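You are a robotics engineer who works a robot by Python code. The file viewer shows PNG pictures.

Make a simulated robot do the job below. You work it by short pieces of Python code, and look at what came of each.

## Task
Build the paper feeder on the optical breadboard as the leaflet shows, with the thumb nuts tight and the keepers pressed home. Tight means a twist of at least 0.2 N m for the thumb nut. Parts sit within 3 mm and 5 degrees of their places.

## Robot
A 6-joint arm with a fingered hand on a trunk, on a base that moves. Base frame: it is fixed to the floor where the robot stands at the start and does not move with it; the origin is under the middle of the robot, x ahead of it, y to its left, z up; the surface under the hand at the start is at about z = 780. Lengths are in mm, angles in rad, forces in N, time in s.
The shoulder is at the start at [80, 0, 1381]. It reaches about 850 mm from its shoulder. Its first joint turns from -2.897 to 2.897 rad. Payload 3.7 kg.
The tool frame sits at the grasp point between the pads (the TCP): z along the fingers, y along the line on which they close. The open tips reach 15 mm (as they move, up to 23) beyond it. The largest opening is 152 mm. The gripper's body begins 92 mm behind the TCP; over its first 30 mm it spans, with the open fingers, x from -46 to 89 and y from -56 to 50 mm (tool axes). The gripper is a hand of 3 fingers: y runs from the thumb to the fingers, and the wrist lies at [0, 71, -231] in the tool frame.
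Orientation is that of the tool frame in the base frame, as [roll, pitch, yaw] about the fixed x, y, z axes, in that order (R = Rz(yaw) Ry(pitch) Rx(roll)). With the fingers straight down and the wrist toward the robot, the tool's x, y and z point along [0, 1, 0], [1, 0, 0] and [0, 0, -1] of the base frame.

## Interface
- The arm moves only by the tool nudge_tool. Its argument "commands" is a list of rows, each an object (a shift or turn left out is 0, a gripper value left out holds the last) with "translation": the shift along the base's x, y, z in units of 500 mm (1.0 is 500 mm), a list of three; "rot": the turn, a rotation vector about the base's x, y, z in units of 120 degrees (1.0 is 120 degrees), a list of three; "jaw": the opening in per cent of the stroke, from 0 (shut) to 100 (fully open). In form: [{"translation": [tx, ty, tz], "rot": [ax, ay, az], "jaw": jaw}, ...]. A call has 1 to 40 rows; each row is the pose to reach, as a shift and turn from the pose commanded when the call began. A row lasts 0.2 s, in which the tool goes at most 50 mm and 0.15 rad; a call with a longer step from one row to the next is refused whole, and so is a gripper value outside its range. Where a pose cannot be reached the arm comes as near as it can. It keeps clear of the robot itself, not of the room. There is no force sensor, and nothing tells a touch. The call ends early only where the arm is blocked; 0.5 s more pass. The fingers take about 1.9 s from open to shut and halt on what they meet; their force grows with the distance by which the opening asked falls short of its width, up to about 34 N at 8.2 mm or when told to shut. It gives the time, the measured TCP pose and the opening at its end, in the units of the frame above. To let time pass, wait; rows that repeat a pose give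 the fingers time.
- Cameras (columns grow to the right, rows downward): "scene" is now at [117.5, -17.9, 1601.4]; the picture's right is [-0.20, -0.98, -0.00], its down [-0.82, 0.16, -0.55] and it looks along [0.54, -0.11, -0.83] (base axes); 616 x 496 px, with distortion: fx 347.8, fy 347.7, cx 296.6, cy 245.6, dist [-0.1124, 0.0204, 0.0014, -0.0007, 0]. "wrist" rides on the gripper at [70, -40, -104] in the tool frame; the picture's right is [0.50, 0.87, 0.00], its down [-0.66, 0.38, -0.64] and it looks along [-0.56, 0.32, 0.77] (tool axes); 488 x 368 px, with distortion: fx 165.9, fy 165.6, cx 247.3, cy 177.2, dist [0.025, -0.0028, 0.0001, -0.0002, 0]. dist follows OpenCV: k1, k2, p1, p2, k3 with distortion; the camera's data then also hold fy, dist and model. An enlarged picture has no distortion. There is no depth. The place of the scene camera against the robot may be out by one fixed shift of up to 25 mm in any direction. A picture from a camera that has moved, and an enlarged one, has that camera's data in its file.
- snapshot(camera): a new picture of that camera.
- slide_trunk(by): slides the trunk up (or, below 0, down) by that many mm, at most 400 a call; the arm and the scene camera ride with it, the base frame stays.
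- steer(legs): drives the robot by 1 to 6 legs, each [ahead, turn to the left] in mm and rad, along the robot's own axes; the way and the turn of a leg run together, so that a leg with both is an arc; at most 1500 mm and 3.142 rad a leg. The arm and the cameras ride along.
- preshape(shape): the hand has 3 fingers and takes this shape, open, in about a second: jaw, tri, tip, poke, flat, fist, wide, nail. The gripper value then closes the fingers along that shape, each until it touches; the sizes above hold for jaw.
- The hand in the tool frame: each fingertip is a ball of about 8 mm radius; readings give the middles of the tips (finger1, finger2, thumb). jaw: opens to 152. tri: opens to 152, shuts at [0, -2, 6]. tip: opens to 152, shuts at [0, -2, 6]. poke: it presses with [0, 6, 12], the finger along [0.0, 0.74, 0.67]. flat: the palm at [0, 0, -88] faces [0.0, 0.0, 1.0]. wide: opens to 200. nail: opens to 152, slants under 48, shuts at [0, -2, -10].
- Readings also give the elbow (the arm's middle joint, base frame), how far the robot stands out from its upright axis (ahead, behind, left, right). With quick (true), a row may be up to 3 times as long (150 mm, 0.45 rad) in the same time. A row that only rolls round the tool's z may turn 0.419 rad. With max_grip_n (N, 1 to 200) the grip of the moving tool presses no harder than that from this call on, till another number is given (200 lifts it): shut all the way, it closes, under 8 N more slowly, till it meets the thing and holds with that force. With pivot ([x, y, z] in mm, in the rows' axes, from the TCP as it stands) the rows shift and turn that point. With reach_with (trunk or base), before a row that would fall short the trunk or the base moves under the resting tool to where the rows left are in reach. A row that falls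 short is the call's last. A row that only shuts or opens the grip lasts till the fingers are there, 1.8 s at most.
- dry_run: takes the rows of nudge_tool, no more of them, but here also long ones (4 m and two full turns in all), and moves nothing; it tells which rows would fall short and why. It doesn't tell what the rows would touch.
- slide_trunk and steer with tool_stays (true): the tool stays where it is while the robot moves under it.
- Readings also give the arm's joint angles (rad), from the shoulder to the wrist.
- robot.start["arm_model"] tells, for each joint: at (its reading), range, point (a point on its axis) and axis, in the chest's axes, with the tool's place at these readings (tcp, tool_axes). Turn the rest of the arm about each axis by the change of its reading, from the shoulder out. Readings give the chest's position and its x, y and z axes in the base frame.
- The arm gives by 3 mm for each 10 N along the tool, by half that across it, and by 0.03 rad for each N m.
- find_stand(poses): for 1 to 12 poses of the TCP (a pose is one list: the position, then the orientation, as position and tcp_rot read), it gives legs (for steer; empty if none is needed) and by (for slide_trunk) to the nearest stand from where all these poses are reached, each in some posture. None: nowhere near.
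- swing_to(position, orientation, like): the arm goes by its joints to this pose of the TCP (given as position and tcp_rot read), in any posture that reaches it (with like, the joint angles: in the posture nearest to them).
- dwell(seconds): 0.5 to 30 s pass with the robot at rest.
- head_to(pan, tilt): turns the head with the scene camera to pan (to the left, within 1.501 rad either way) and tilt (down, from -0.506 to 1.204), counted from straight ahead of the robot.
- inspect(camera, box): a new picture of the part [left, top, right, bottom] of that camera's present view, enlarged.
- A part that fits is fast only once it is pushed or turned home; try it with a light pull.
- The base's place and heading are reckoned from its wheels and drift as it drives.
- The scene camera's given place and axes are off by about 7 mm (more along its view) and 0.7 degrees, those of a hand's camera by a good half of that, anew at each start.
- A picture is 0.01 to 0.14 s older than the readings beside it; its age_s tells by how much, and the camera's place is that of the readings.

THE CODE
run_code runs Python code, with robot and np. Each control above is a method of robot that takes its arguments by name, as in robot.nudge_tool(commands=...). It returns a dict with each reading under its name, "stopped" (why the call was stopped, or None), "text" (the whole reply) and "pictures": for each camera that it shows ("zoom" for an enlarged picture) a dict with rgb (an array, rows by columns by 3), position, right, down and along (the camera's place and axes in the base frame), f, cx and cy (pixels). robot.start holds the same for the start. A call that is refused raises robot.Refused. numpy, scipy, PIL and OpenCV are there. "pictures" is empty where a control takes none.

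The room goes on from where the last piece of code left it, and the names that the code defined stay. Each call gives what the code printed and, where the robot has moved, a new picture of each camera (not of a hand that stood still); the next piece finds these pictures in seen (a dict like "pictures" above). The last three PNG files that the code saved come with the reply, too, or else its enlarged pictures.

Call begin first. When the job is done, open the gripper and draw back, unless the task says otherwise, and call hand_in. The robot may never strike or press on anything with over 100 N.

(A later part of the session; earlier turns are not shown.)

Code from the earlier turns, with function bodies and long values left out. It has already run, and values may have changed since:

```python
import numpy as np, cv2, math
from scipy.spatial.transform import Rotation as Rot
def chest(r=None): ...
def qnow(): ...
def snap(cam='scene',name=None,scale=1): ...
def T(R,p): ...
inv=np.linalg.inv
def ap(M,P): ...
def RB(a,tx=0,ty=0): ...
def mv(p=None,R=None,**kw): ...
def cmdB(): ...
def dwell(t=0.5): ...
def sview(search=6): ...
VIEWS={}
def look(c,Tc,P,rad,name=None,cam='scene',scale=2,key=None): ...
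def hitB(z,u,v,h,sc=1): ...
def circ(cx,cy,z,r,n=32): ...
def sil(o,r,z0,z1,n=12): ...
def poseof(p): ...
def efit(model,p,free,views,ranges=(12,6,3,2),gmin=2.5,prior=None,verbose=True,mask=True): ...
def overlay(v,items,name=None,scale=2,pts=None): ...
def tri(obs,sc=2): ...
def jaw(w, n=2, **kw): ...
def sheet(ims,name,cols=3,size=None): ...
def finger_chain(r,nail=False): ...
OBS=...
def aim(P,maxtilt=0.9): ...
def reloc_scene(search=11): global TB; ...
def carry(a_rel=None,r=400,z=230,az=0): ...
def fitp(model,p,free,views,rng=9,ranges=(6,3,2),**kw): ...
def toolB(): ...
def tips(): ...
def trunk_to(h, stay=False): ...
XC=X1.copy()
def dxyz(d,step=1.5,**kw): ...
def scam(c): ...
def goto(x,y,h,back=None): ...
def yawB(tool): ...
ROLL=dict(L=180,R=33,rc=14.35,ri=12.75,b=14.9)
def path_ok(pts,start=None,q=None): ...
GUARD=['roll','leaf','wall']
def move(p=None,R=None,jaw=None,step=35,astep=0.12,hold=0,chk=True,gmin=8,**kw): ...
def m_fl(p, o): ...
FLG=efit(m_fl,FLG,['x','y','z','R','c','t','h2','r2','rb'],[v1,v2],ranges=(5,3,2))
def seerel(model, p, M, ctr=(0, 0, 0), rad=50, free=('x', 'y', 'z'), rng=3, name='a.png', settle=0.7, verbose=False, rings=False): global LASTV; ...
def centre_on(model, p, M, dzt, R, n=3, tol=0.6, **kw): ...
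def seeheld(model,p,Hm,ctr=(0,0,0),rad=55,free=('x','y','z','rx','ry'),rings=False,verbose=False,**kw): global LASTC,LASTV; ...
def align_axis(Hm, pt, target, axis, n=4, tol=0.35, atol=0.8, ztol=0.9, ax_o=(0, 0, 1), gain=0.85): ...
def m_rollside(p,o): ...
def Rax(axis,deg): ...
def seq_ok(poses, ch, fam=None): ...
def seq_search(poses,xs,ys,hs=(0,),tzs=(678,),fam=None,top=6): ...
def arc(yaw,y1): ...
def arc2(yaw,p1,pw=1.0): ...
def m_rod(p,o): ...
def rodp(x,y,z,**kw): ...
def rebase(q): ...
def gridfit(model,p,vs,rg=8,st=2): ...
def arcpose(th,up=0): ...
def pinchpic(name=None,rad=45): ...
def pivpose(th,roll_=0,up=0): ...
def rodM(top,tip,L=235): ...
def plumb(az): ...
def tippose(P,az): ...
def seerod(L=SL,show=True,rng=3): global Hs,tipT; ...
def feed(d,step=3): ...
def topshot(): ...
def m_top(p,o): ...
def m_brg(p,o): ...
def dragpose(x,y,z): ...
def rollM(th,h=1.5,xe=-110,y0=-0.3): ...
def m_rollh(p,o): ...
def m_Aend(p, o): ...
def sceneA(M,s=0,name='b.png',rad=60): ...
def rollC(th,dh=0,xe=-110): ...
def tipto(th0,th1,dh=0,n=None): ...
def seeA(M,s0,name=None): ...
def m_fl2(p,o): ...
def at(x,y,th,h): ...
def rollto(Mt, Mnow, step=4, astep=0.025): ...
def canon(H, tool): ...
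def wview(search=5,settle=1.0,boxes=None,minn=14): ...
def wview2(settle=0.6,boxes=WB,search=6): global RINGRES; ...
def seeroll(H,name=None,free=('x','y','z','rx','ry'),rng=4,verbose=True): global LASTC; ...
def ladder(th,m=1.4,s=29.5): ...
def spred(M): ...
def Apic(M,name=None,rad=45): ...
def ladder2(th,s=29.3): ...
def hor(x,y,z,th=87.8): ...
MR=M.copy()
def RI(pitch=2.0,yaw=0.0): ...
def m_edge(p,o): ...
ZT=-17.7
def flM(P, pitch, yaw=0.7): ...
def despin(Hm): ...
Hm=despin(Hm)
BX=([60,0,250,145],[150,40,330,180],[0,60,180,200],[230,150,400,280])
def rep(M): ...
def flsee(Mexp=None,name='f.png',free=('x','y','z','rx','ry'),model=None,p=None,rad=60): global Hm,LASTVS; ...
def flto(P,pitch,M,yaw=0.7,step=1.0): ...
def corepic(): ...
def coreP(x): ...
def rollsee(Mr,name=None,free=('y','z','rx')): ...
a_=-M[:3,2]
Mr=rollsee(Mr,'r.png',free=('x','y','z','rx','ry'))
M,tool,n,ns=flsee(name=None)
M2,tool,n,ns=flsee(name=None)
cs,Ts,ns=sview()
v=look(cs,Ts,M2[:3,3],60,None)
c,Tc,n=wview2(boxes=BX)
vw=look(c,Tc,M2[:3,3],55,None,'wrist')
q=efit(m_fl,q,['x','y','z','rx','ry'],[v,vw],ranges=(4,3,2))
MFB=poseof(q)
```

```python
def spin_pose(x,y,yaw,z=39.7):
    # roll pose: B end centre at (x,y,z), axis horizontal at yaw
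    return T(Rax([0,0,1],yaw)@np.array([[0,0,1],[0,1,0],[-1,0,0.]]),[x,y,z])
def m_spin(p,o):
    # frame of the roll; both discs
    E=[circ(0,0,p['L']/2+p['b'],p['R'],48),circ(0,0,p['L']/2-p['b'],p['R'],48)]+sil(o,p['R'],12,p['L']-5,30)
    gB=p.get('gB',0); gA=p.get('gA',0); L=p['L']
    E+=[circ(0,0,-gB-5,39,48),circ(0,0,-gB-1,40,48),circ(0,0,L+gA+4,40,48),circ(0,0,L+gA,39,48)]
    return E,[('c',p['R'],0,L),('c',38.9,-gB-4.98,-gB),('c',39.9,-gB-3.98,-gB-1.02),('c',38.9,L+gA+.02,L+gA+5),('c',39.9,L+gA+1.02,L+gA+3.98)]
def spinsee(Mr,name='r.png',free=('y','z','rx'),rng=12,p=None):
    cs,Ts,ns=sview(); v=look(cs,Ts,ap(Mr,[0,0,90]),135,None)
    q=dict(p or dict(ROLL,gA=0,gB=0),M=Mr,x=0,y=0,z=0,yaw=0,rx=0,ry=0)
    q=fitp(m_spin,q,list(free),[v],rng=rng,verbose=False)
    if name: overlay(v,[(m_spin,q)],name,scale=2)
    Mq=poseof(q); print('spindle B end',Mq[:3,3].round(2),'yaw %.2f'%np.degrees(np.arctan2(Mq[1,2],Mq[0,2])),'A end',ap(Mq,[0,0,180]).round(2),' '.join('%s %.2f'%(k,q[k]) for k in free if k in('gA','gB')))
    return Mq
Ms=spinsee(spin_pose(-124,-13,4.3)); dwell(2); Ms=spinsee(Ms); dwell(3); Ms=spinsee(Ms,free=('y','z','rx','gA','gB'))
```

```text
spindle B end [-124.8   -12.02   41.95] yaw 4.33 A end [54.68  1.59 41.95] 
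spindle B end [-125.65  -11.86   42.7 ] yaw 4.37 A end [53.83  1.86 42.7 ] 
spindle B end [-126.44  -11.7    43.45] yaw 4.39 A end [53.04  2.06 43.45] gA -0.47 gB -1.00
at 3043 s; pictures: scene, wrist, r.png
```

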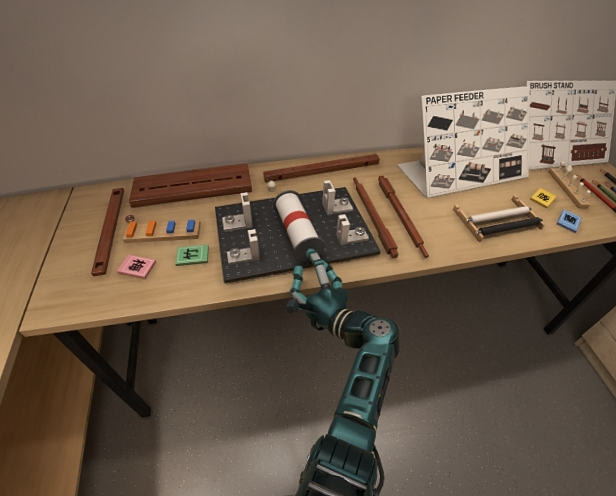

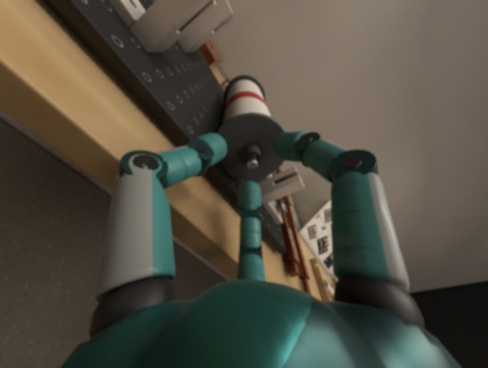

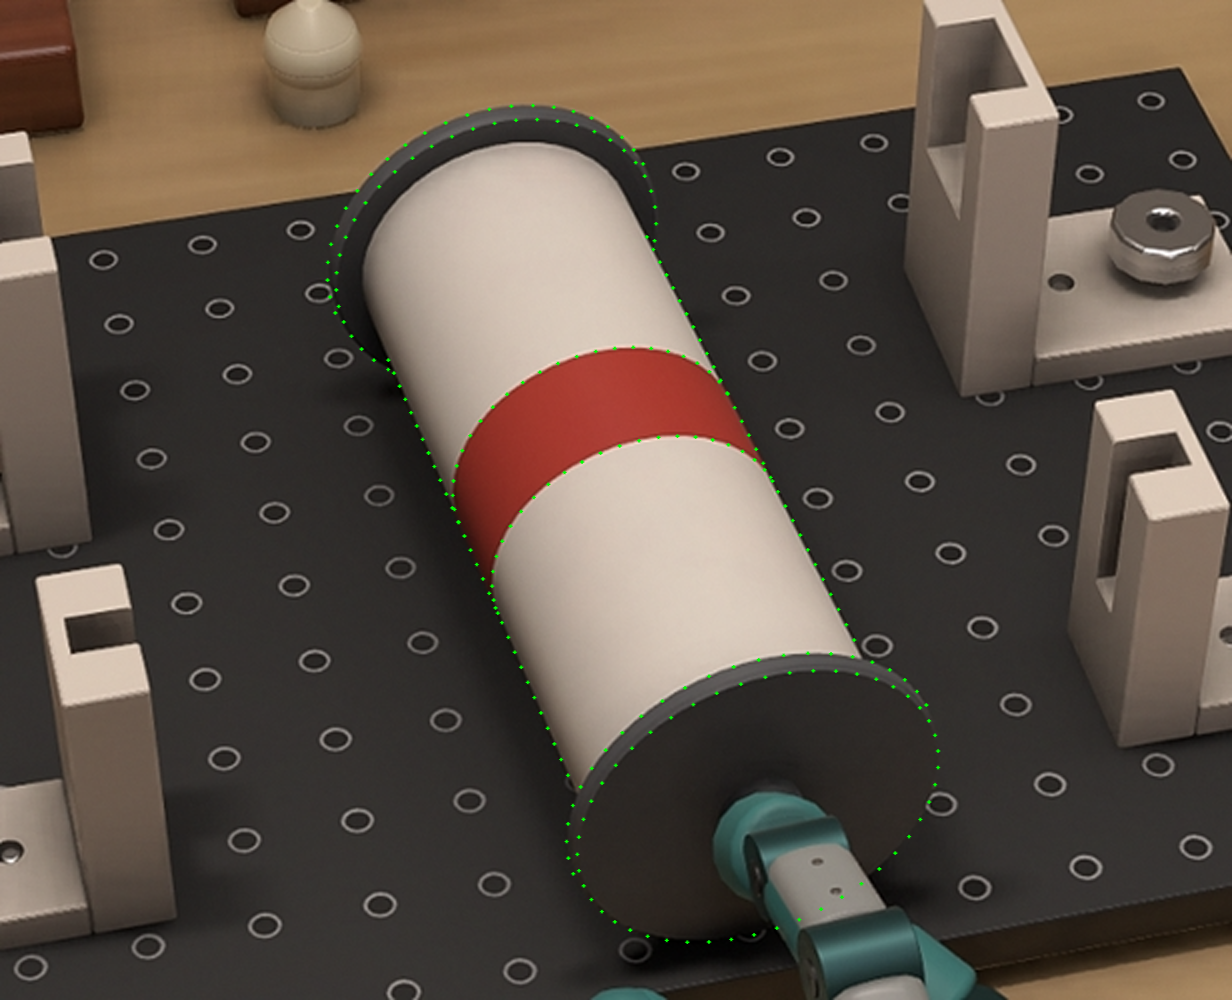

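```python
dxyz([-25,-12,0],step=4)
def m_flsh(p,o):
    E,O=m_fl(p,o); s=13+p['s']
    E+=[circ(0,0,s,4,16),circ(0,0,s-1,5,16)]+sil(o,5,13.5,s-1,6); O=O+[('c',4.9,0,s-1.02),('c',3.9,0,s-0.02),('c',33,-180,-5)]
    return E,O
Ms=spin_pose(-123,-12.3,4.35,38.6)
M0=Ms@T(np.diag([1,-1,-1.]),[0,0,-5])
cs,Ts,ns=sview(); v=look(cs,Ts,M0[:3,3],60,None)
c,Tc,n=wview2(boxes=BX); vw=look(c,Tc,M0[:3,3],55,None,'wrist'); print(n,ns)
q=dict(FLG,M=M0,x=0,y=0,z=0,yaw=0,rx=0,ry=0,s=11.5)
q=fitp(m_flsh,q,['x','y','z','rx','ry','s'],[v,vw],rng=5); MFB=poseof(q); rep(MFB); print(ap(MFB,[0,0,13+q['s']]))
sheet([overlay(v,[(m_flsh,q)],scale=1.5),overlay(vw,[(m_flsh,q)],scale=1.5)],'f.png',cols=2)
```

```text
43 92
fit n [181, 167] med 0.27 x=-0.54(0.03) y=0.59(0.03) z=-1.46(0.04) rx=0.15(0.08) ry=0.05(0.06) s=11.06(0.07)
hub end [-101.55  -11.32   39.16] pitch 0.05 yaw 4.20
[-150.476  -14.92    39.115]
at 3046 s; pictures: scene, wrist, f.png
```

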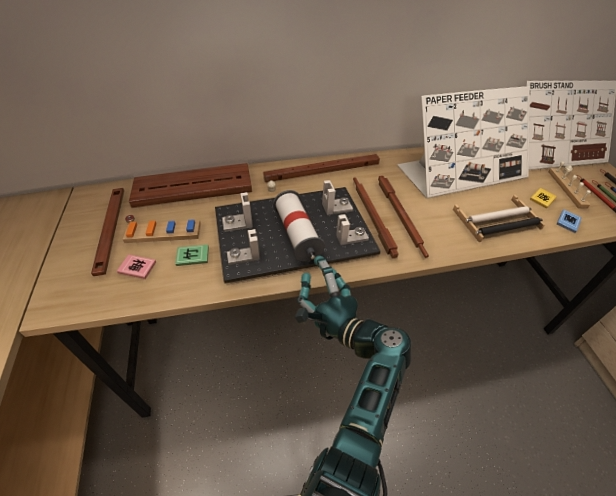

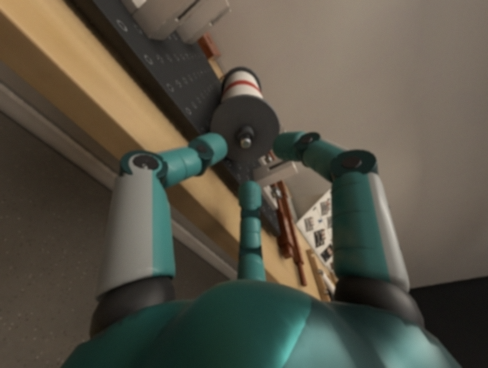

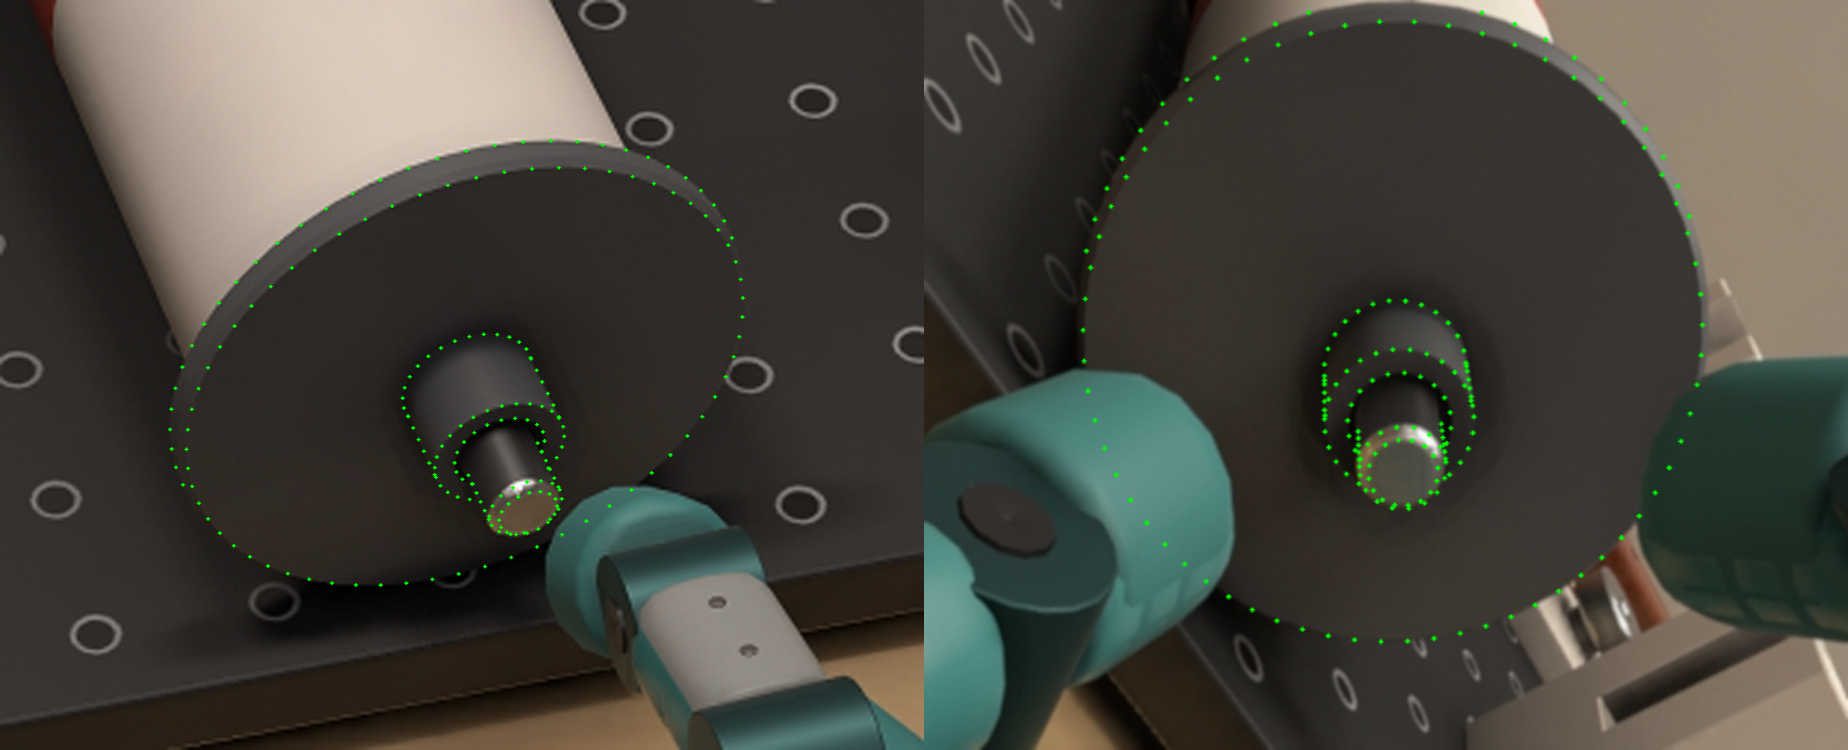

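```python
import linecache
SPB=dict(M=MFB.copy(),s=q['s'])
keys=sorted([k for k in linecache.cache if k.startswith('code')],key=lambda k:int(k[4:]))
print(keys[-5:],len(keys))
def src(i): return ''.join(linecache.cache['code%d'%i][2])
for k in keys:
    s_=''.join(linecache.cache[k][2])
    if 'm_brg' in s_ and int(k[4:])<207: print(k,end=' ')
print()
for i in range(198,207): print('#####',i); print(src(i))
```

```text
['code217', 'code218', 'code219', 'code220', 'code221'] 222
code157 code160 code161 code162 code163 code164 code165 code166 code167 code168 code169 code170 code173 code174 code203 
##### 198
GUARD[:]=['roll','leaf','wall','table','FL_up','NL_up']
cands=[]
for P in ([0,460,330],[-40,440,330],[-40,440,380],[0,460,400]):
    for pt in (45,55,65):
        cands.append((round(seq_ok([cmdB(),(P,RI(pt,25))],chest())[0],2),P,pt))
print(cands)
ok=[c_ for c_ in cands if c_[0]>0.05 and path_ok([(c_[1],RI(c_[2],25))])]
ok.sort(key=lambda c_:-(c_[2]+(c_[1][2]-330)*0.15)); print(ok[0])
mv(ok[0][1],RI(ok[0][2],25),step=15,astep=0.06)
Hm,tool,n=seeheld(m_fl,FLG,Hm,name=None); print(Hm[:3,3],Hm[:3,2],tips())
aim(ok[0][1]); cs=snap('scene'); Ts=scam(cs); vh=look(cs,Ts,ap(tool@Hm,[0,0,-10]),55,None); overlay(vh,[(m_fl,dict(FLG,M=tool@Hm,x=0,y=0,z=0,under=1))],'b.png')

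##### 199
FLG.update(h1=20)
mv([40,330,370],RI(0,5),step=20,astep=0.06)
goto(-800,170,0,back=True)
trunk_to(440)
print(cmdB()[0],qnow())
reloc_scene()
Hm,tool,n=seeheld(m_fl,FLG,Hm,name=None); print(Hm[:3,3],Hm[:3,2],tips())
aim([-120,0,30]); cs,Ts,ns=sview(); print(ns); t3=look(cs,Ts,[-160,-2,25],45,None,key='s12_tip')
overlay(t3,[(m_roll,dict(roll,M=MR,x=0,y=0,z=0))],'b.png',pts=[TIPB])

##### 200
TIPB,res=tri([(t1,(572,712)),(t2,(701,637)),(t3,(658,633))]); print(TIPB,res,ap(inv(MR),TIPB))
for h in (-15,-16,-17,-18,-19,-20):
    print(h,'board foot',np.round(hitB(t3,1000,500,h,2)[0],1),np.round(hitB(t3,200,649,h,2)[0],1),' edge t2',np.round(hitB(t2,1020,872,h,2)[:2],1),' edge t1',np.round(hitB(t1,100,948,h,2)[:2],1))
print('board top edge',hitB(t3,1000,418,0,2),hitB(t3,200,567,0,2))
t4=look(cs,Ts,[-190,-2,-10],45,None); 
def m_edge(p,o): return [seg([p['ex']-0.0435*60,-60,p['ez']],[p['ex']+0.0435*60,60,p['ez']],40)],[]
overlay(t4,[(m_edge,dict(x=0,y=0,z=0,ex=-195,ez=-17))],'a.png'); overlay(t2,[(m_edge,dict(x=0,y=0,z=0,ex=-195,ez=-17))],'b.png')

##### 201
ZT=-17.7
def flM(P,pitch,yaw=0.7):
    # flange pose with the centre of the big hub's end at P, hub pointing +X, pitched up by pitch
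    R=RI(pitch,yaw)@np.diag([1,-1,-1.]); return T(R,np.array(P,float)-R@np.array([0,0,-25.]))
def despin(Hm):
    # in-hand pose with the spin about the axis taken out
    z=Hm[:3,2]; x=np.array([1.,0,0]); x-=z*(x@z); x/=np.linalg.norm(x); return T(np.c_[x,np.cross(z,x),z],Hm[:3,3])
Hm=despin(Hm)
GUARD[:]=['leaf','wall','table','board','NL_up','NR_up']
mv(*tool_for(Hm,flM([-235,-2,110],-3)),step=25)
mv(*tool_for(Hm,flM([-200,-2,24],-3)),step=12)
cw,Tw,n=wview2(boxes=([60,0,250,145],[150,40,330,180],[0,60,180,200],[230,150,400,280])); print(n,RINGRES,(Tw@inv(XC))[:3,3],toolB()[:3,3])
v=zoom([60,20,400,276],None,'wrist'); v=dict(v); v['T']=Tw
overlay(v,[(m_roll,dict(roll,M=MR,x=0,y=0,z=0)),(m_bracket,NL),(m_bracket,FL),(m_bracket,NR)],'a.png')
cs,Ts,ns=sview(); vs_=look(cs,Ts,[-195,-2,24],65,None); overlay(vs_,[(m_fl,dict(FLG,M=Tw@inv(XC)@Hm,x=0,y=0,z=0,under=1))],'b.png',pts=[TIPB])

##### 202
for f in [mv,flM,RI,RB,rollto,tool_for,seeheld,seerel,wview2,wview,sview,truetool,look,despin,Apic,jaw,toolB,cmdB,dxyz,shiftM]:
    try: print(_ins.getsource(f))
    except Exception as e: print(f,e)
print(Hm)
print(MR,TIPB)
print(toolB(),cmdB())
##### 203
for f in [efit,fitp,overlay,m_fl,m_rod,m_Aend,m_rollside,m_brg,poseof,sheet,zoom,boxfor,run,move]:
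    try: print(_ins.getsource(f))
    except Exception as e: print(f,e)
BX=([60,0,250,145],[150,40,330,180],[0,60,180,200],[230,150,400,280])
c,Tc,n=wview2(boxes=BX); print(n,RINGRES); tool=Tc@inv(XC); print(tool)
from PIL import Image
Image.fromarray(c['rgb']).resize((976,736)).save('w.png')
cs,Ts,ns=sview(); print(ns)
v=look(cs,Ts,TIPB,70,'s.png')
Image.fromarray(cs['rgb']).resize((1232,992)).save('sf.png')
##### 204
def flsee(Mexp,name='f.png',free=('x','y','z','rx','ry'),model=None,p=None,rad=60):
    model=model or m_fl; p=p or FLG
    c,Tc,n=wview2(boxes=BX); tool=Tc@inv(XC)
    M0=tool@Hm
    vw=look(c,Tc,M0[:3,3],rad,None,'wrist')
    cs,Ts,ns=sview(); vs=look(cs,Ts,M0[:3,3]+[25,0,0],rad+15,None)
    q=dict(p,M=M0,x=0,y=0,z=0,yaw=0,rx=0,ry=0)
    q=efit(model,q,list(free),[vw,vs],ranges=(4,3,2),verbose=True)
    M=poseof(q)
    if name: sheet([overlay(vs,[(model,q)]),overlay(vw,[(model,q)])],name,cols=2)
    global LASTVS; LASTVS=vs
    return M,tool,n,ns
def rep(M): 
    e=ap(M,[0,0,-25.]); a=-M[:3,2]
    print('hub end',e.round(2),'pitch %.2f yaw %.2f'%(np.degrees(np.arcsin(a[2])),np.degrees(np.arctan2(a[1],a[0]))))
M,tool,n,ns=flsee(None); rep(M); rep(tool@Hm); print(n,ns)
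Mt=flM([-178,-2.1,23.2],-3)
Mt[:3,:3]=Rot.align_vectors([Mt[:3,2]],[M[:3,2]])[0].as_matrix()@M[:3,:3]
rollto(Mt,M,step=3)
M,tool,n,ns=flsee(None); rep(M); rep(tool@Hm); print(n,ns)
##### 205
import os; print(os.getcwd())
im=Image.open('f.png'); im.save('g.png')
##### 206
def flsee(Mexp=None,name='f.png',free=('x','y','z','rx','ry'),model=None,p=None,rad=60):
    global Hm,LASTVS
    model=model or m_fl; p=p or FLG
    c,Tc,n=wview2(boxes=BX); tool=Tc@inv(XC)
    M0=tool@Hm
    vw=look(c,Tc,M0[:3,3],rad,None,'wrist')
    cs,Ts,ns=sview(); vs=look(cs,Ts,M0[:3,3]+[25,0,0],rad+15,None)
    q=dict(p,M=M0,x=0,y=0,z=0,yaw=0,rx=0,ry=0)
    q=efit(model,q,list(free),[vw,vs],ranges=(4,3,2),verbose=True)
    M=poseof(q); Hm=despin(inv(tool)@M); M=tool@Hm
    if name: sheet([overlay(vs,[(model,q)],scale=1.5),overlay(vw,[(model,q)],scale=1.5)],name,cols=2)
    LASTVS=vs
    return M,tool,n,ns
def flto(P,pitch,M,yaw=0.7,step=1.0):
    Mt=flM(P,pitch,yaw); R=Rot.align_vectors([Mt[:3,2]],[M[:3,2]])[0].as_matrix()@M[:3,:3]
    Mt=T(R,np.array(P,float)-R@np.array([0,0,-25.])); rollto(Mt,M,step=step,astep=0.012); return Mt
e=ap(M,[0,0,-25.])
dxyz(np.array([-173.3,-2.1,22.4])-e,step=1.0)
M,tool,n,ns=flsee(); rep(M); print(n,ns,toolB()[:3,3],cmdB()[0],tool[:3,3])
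at 3046 s; pictures: none, as the robot has not moved
```

```python
MS=Ms=MFB@T(np.diag([1,-1,-1.]),[0,0,-5]); OBS['roll']=('c',MS,40,-30,210)
GUARD[:]=['leaf','wall','table','board','NL_up','NR_up','roll']
mv([-235,-15,60],step=12,gmin=3)
mv([-250,60,190],RI(0,0),step=25)
trunk_to(560)
print(cmdB()[0],qnow())
for az,ar in ((0,-120),(10,-110),(10,-90),(20,-100)):
    cp=carry(ar,450,230,az=az); print(az,ar,cp[0],path_ok([cp]))
for a in (-90,-110,-130):
    print(a); o=seq_search([([163,449,120],RB(a)),([163,449,-20],RB(a))],(-330,-360),(220,260,290),tzs=(500,560,620),fam=-1,top=2)
print(VIEWS.keys())
```

```text
[-250.707   60.768  306.559] [ 0.611  0.079  0.     2.107  1.117 -1.506  0.269]
check fail at 14 of 23 [ 361.   55. 1055.] s None prev [ 0.232  0.261  0.     2.401  0.688 -1.977  1.807] all [array([ 0.217,  0.286,  0.   ,  2.384,  0.69 , -2.01 ,  1.895]), array([ 0.217,  0.286,  0.   ,  2.384, -2.452,  2.01 , -1.246]), array([ 0.217,  1.963,  0.   , -1.914,  2.171, -0.773, -0.776]), array([ 0.217,  1.963,  0.   , -1.914, -0.97 ,  0.773,  2.366])]
0 -120 [-353.906  167.437  230.   ] False
check fail at 10 of 22 [ 377.   69. 1066.] s None prev [ 0.251  0.195  0.     2.424  0.75  -1.942  1.405] all [array([ 0.218,  0.223,  0.   ,  2.421,  0.742, -1.989,  1.505]), array([ 0.218,  0.223,  0.   ,  2.421, -2.4  ,  1.989, -1.637]), array([ 0.218,  1.917,  0.   , -1.951,  2.169, -0.844, -1.221]), array([ 0.218,  1.917,  0.   , -1.951, -0.972,  0.844,  1.921])]
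10 -110 [-359.372  231.7    230.   ] False
check fail at 8 of 21 [ 382.   56. 1072.] s None prev [ 0.347  0.194  0.     2.385  0.844 -1.971  1.133] all [array([ 0.311,  0.224,  0.   ,  2.388,  0.837, -2.03 ,  1.232]), array([ 0.311,  0.224,  0.   ,  2.388, -2.305,  2.03 , -1.91 ]), array([ 0.311,  1.903,  0.   , -1.917,  1.998, -0.821, -1.385]), array([ 0.311,  1.903,  0.   , -1.917, -1.143,  0.821,  1.756])]
10 -90 [-359.372  231.7    230.   ] False
check fail at 8 of 21 [ 380.   83. 1072.] s None prev [ 0.269  0.164  0.     2.431  0.794 -1.952  1.177] all [array([ 0.221,  0.194,  0.   ,  2.437,  0.781, -2.011,  1.282]), array([ 0.221,  0.194,  0.   ,  2.437, -2.361,  2.011, -1.86 ]), array([ 0.221,  1.894,  0.   , -1.967,  2.133, -0.852, -1.452]), array([ 0.221,  1.894,  0.   , -1.967, -1.008,  0.852,  1.69 ])]
20 -100 [-375.914  294.038  230.   ] False
-90
(np.float64(0.423), -330, 220, 0, 560, array([-0.37,  0.48,  0.  ,  1.51,  0.65, -1.68,  2.12]), array([-0.37,  0.47,  0.  ,  1.  ,  0.68, -1.26,  1.79]))
(np.float64(0.391), -360, 260, 0, 560, array([-0.26,  0.53,  0.  ,  1.43,  0.68, -1.71,  2.02]), array([-0.26,  0.54,  0.  ,  0.88,  0.7 , -1.29,  1.67]))
-110
(np.float64(0.583), -330, 220, 0, 560, array([-0.4 ,  0.42,  0.  ,  1.62,  0.49, -1.53,  2.43]), array([-0.4 ,  0.39,  0.  ,  1.14,  0.57, -1.08,  2.16]))
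(np.float64(0.52), -360, 260, 0, 560, array([-0.28,  0.47,  0.  ,  1.54,  0.55, -1.55,  2.32]), array([-0.28,  0.44,  0.  ,  1.04,  0.62, -1.11,  2.03]))
-130
(np.float64(0.494), -330, 290, 0, 620, array([-0.28,  0.26,  0.  ,  1.63,  0.38, -1.31,  2.56]), array([-0.28,  0.3 ,  0.  ,  1.03,  0.53, -0.8 ,  2.28]))
(np.float64(0.444), -360, 290, 0, 560, array([-0.26,  0.39,  0.  ,  1.66,  0.38, -1.47,  2.6 ]), array([-0.26,  0.35,  0.  ,  1.2 ,  0.46, -1.  ,  2.38]))
dict_keys(['s1_roll', 's1_rack', 's1_nuts', 's2_tall', 's2_short', 's2_keep', 'w1_nut1', 'w1_nut2', 'w1_tall', 'h_jaw50', 'h_jaw20', 'h_tri22', 'h_tip22', 'h_nail22', 'h_nail46', 'h_pokeNone', 'h_wide22', 's3_roll', 's3_leaf', 's4_short', 's4_rack', 'w5_fl1', 'w6_nut1', 'w6_fl2', 's6_nuts', 'w7_fl1a', 's7_fl1', 'w7_fl1b', 'w7_fl1c', 's7_roll', 's8_rack', 'w8_rack1', 'w8_rack2', 's9_brg', 's10_tip', 's11_tip', 's12_tip'])
at 3052 s; pictures: scene, wrist
```

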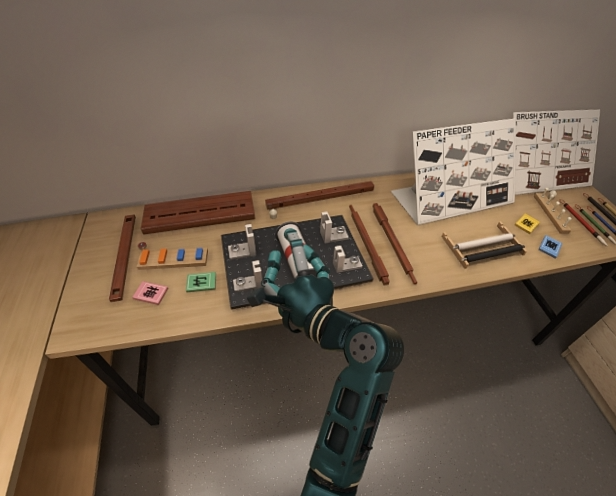

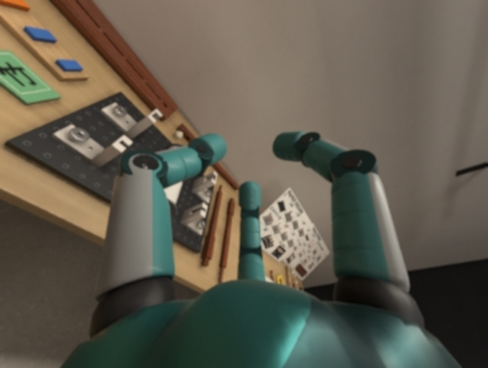

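```python
import io,contextlib
def quiet(f,*a,**k):
    with contextlib.redirect_stdout(io.StringIO()): return f(*a,**k)
ok=[]
for zz in (150,180,200):
    for r_ in (450,500):
        for az,ar in ((10,-120),(10,-135),(0,-125)):
            cp=carry(ar,r_,zz,az=az); mid=([-260,170,zz+20],RI(0,10))
            if quiet(path_ok,[mid,cp]): ok.append((zz,r_,az,ar,round(seq_ok([cmdB(),mid,cp],chest())[0],2)))
print(ok)
```

```text
[(150, 450, 10, -120, np.float64(0.09)), (150, 450, 10, -135, np.float64(0.16)), (150, 450, 0, -125, np.float64(0.13)), (150, 500, 10, -120, np.float64(0.16)), (150, 500, 10, -135, np.float64(0.19)), (150, 500, 0, -125, np.float64(0.2)), (180, 450, 10, -135, np.float64(0.11)), (180, 450, 0, -125, np.float64(0.04)), (180, 500, 10, -120, np.float64(0.08)), (180, 500, 10, -135, np.float64(0.18)), (180, 500, 0, -125, np.float64(0.12)), (200, 450, 10, -135, np.float64(0.04)), (200, 500, 10, -120, np.float64(0.03)), (200, 500, 10, -135, np.float64(0.12)), (200, 500, 0, -125, np.float64(0.07))]
at 3052 s; pictures: none, as the robot has not moved
```

```python
mv([-260,170,200],RI(0,10),step=25)
mv(*carry(-135,500,180,az=10),step=25,astep=0.1)
mv(*carry(-135,450,170,az=25),step=25,astep=0.1)
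print(cmdB()[0],qnow())
goto(-335,245,0)
reloc_scene()
print(cmdB()[0],qnow())
aim([163,449,0]); cs=snap('scene'); Ts=scam(cs); vb=look(cs,Ts,[150,440,-10],70,'a.png',key='s13_brg')
```

```text
[-388.095  323.904  170.   ] [-0.283  0.251  0.     2.136  0.567 -1.874  2.524]
legs [[0.0, 0.16], [475.3, 0.0], [0.0, -0.16]] gap 212
reloc scene 104 0.015 [-5.094  0.484  0.649  0.001  0.    -0.003]
base [-327.103  244.901   -0.261]
[ 87.764 397.909 169.759] [-0.278  0.253  0.     2.135  0.576 -1.88   2.519]
at 3070 s; pictures: scene, wrist, loc.png, a.png
```

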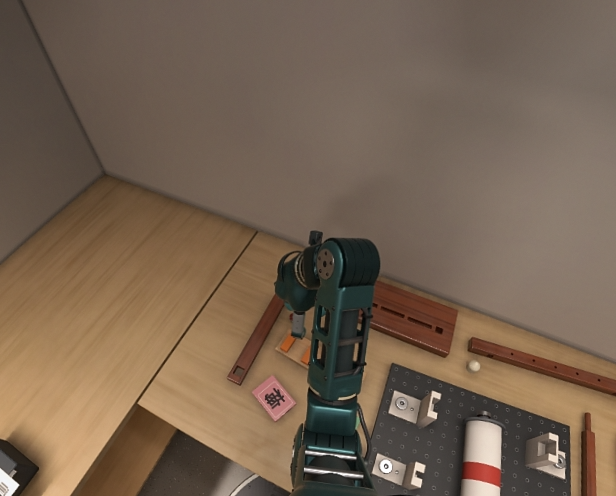

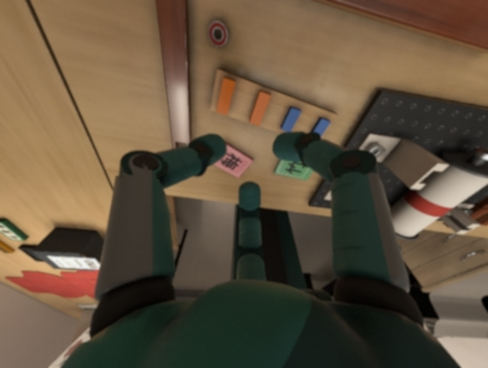

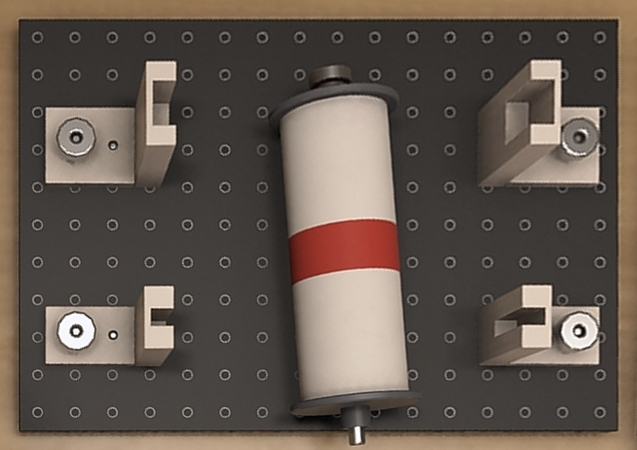

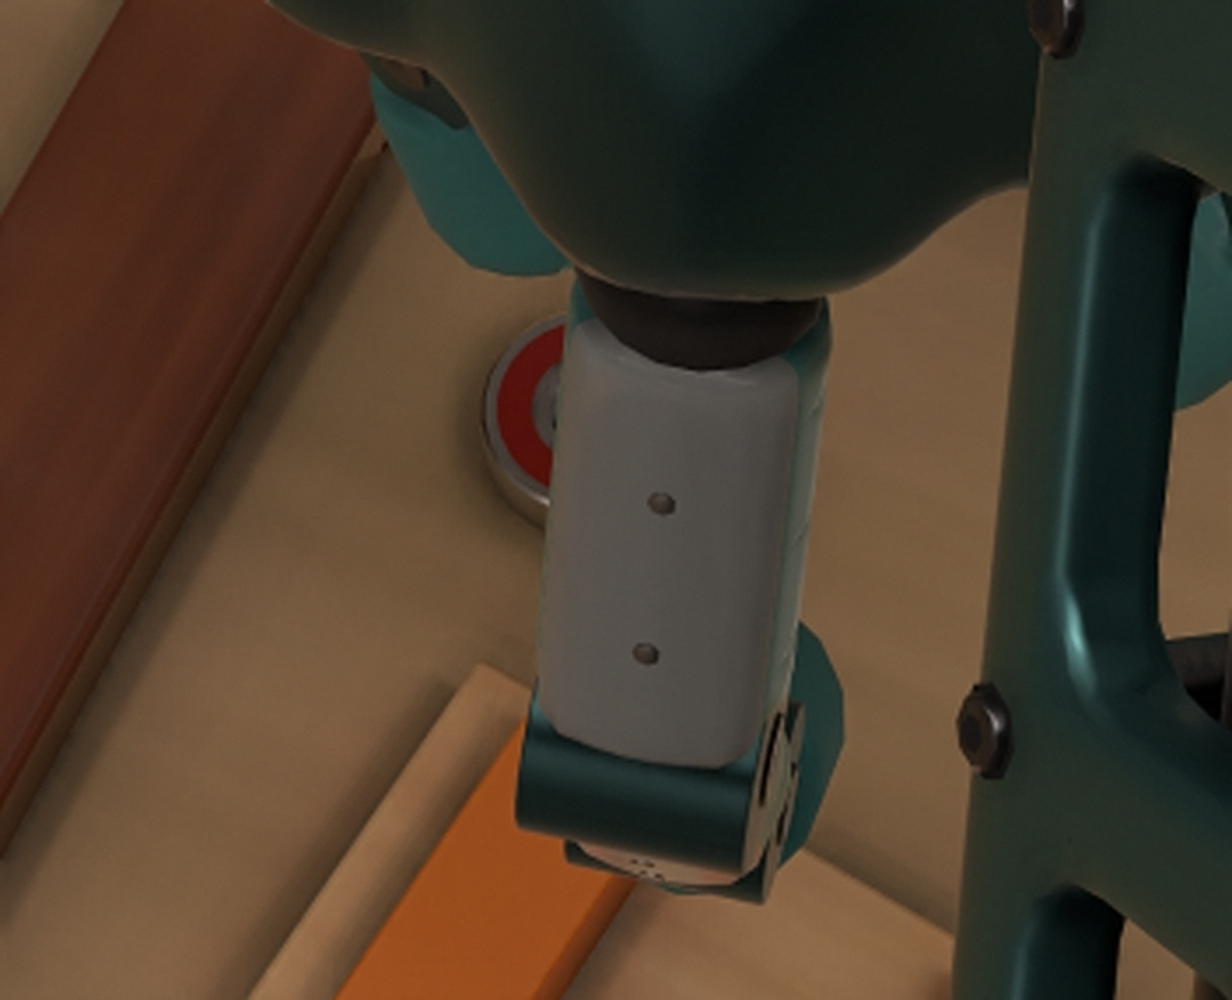

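```python
cw,Tw,n=wview2(boxes=([330,60,488,200],[300,120,430,230])); print(n,(Tw@inv(XC))[:3,3],toolB()[:3,3])
k1=look(cw,Tw,[110,400,0],150,'a.png','wrist',key='w13_a')
mv([60,230,190],RB(-135),step=25)
cw,Tw,n=wview(); print(n,(Tw@inv(XC))[:3,3],toolB()[:3,3])
k2=look(cw,Tw,[110,400,0],150,None,'wrist',key='w13_b')
aim([60,300,0]); cs,Ts,ns=sview(); print(ns); k3=look(cs,Ts,[130,420,0],150,'b.png',key='s13_k')
k4=look(cs,Ts,ap(MS,[0,0,198]),45,'c.png')
```

```text
36 [ 89.902 398.587 170.589] [ 87.764 397.909 169.759]
check fail at 5 of 7 [754. 120. 985.] s None prev [ 0.078  0.157  0.     2.343  0.628 -1.987  2.562] all [array([ 0.159,  0.153,  0.   ,  2.365,  0.644, -2.007,  2.564]), array([ 0.159,  0.153,  0.   ,  2.365, -2.497,  2.007, -0.578]), array([ 0.159,  1.822,  0.   , -1.895,  2.2  , -0.739, -0.092]), array([ 0.159,  1.822,  0.   , -1.895, -0.941,  0.739,  3.049])]
Traceback (most recent call last):
  File "code227", line 3, in <module>
    mv([60,230,190],RB(-135),step=25)
    ~~^^^^^^^^^^^^^^^^^^^^^^^^^^^^^^^
  File "code18", line 9, in mv
    return move(None if p is None else ap(TB,p),None if R is None else TB[:3,:3]@R,**kw)
  File "code106", line 21, in move
    if chk and not check(ps): raise RuntimeError('unreachable')
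                              ^^^^^^^^^^^^^^^^^^^^^^^^^^^^^^^^^
RuntimeError: unreachable
at 3070 s; pictures: scene, wrist, a.png
```

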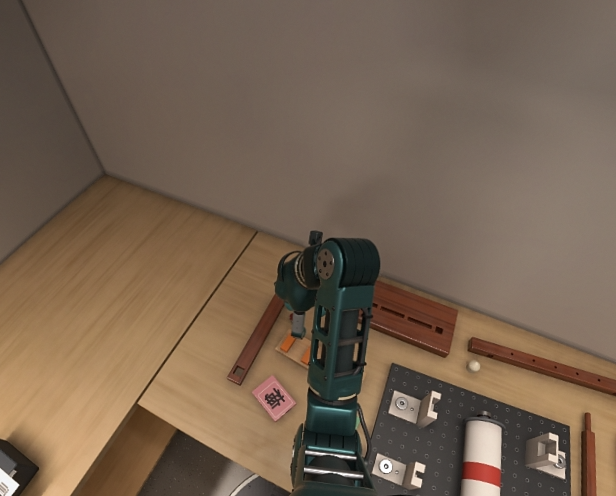

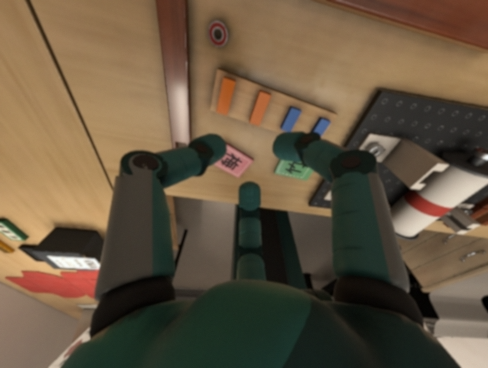

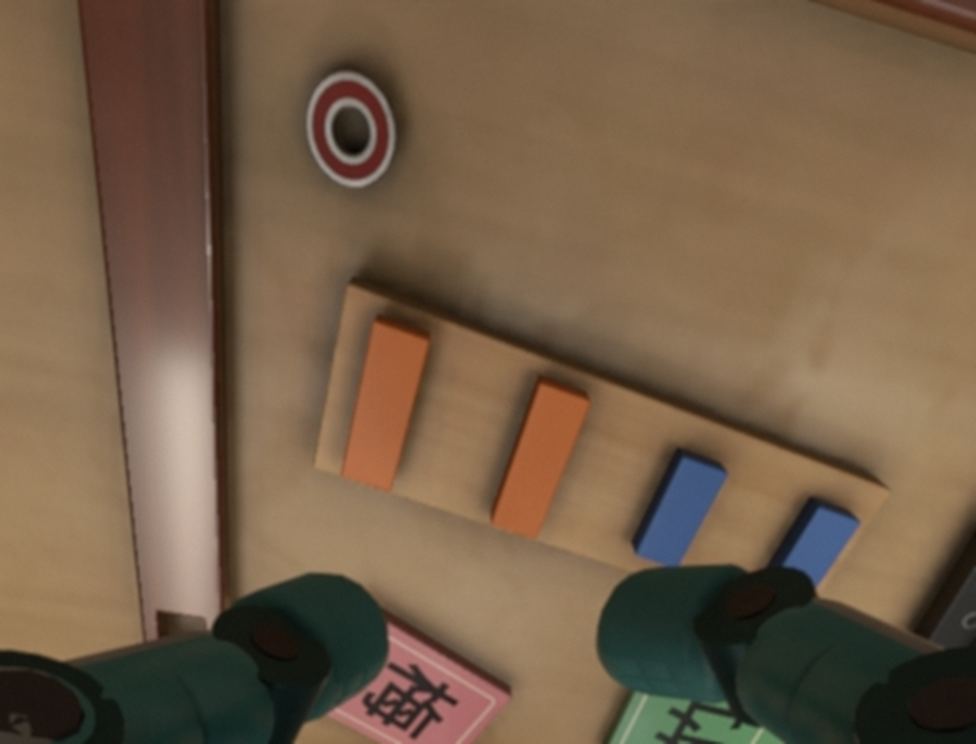

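```python
mv([100,240,150],RB(-130),step=25)
cw,Tw,n=wview(); print(n,(Tw@inv(XC))[:3,3],toolB()[:3,3])
k2=look(cw,Tw,[110,400,0],150,'a.png','wrist',key='w13_b')
aim([60,300,0]); cs,Ts,ns=sview(); print(ns); k3=look(cs,Ts,[130,420,0],150,'b.png',key='s13_k')
k4=look(cs,Ts,ap(MS,[0,0,198]),45,'c.png')
```

```text
53 [102.327 239.008 151.67 ] [100.004 238.865 153.559]
74
at 3075 s; pictures: scene, wrist, a.png, b.png, c.png
```

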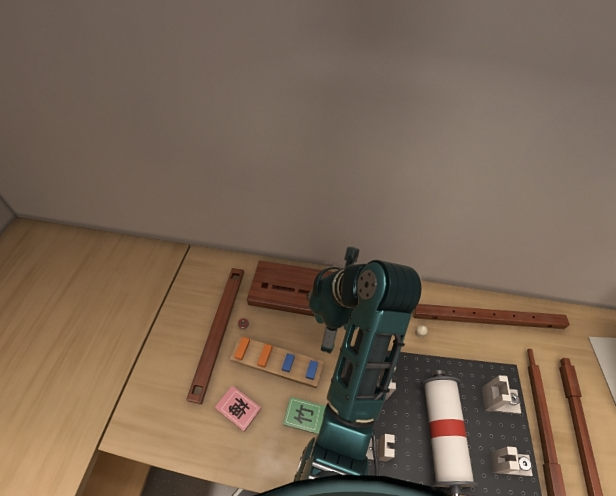

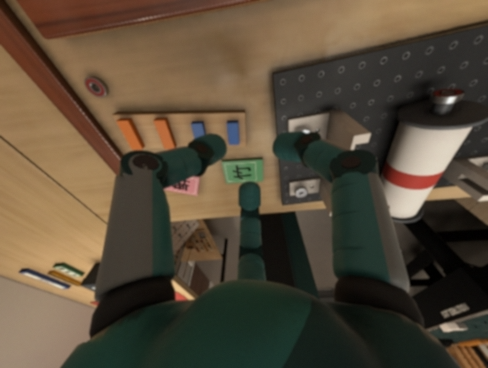

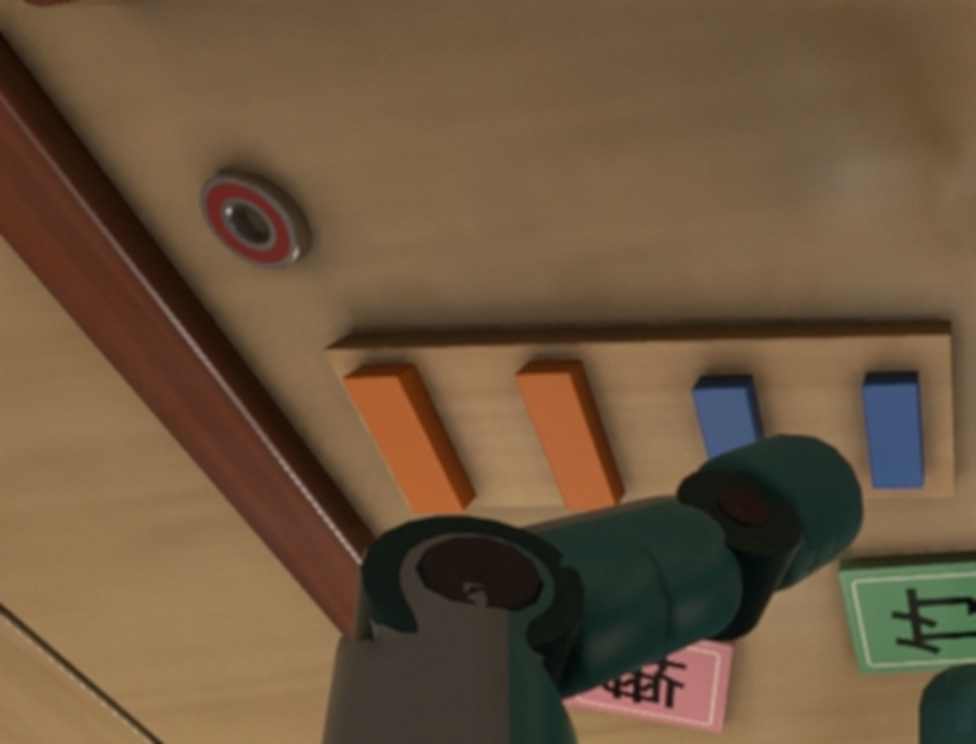

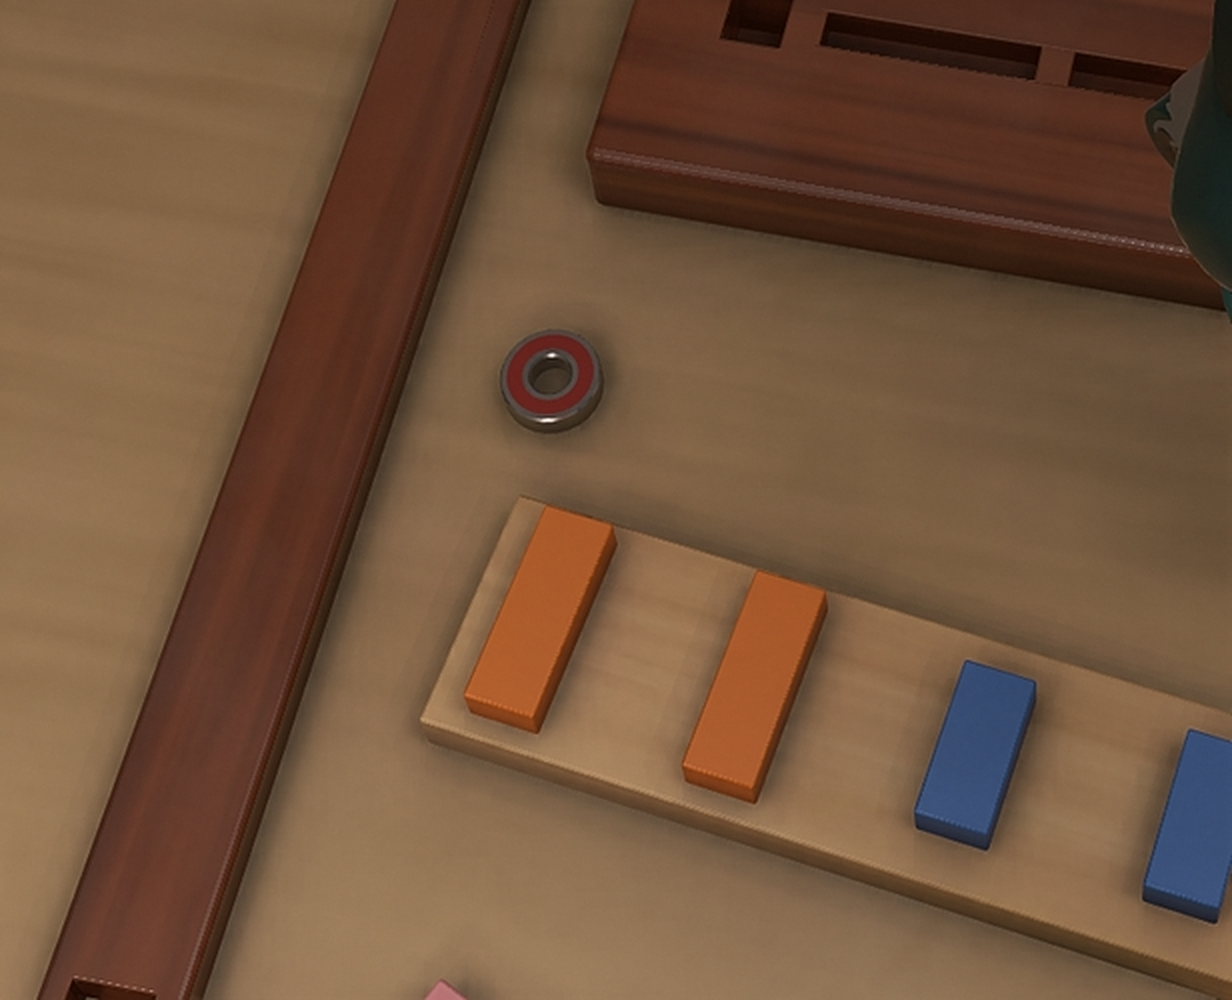

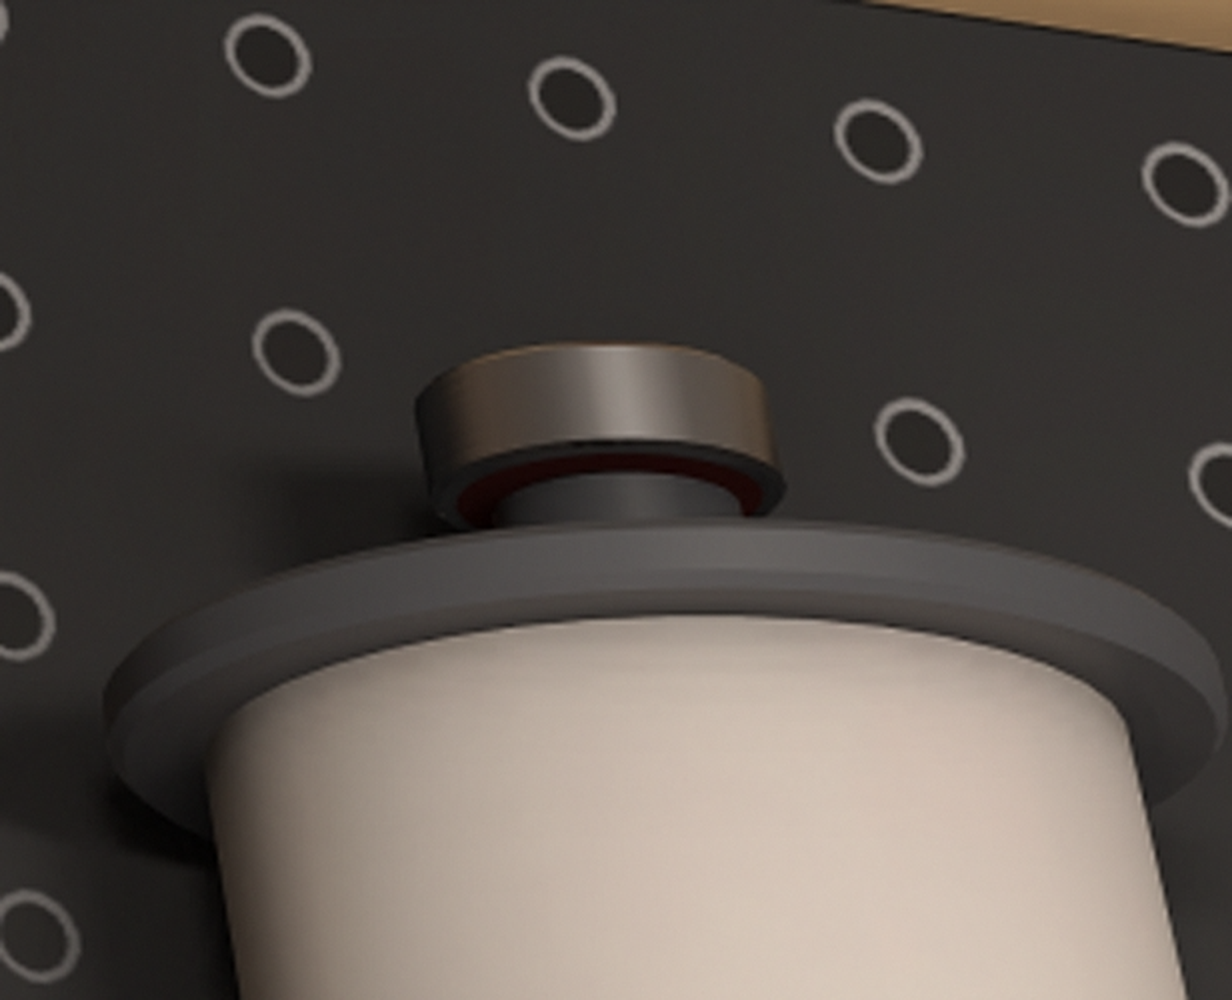

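```python
pts=dict(blk_fl=[(k1,(351,282)),(k2,(328,349)),(k3,(522,496))],blk_nl=[(k1,(315,467)),(k3,(421,718))],blk_fr=[(k1,(888,488)),(k2,(950,335))],
 o1_fl=[(k1,(376,318)),(k2,(345,377)),(k3,(546,506))],o1_fr=[(k1,(429,335)),(k2,(395,376)),(k3,(612,524))],o1_nr=[(k1,(391,490)),(k3,(533,718))],o1_nl=[(k1,(343,474)),(k3,(465,698))],
 o2_fl=[(k1,(540,378)),(k2,(516,374)),(k3,(757,571))],b1_fl=[(k1,(684,455)),(k2,(693,388)),(k3,(967,660))],brg=[(k1,(351,129)),(k2,(247,221)),(k3,(551,375))])
KP={}
for k_,v_ in pts.items(): KP[k_],res=tri(v_); print(k_,KP[k_].round(1),np.round(res,1))
print('base foot',hitB(k3,597,203,ZT,2),hitB(k3,1230,308,ZT,2),'top',[hitB(k3,588,155,ZT+h,2).round(1) for h in (25,30,35)])
print('bar foot',hitB(k3,528,0,ZT,2),hitB(k3,212,985,ZT,2))
for h in (12,16,20,24): print(h,'bar top right',hitB(k3,515,0,ZT+h,2).round(1),hitB(k3,200,985,ZT+h,2).round(1),'k2',hitB(k2,30,125,ZT+h,2).round(1),hitB(k2,345,545,ZT+h,2).round(1))
print([ (round(c_[0],1),round(c_[1],1)) for c_ in finger_chain(27,True)],[ (round(c_[0],1),round(c_[1],1)) for c_ in finger_chain(21,True)])
```

```text
blk_fl [125.9 447.   -3.4] [[-0.7  1.1]
 [-2.  -1.2]
 [ 1.7  1.3]]
blk_nl [ 67.7 456.7  -2.1] [[-1.3  0.1]
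 [ 1.9  0.1]]
blk_fr [ 93.1 246.3  -5.3] [[-0.3  1.3]
 [-0.4 -1.4]]
o1_fl [119.5 437.7   8.4] [[-1.2  1.2]
 [-1.5 -1.1]
 [ 2.1  0.8]]
o1_fr [117.4 420.9   9. ] [[-1.   2.7]
 [-0.8 -2.1]
 [ 0.8 -0.6]]
o1_nr [ 68.  428.4   8.5] [[-0.6  0.1]
 [ 1.  -0. ]]
o1_nl [ 70.5 445.5   7.8] [[-0.9  0.1]
 [ 1.3  0. ]]
o2_fl [110.9 383.8   7.9] [[-0.1  2.6]
 [-1.8 -2.5]
 [ 0.3  0.5]]
b1_fl [ 96.2 329.9   8.7] [[ 0.1  0.8]
 [-1.1 -0.9]
 [ 0.5  0.7]]
brg [162.7 449.8 -10.5] [[-0.8 -0.2]
 [ 1.2  0.6]
 [ 0.4 -0.9]]
base foot [216.624 451.401 -17.7  ] [210.349 278.979 -17.7  ] top [array([217.1, 451.1,   7.3]), array([214.4, 449.9,  12.3]), array([211.7, 448.7,  17.3])]
bar foot [276.763 485.587 -17.7  ] [  5.328 492.271 -17.7  ]
12 bar top right [269.  485.8  -5.7] [  1.9 491.5  -5.7] k2 [195.3 487.1  -5.7] [ 55.4 494.7  -5.7]
16 bar top right [266.6 484.7  -1.7] [  0.9 490.3  -1.7] k2 [195.1 483.2  -1.7] [ 57.4 490.6  -1.7]
20 bar top right [264.2 483.5   2.3] [ -0.1 489.2   2.3] k2 [194.9 479.2   2.3] [ 59.3 486.6   2.3]
24 bar top right [261.8 482.4   6.3] [ -1.1 488.    6.3] k2 [194.7 475.2   6.3] [ 61.2 482.5   6.3]
[(np.float64(38.0), np.float64(-91.0)), (np.float64(66.8), np.float64(-47.7)), (np.float64(48.7), np.float64(-17.0)), (np.float64(27.0), np.float64(-10.0))] [(np.float64(38.0), np.float64(-91.0)), (np.float64(63.7), np.float64(-45.8)), (np.float64(42.7), np.float64(-17.0)), (np.float64(21.0), np.float64(-10.0))]
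at 3075 s; pictures: none, as the robot has not moved
```

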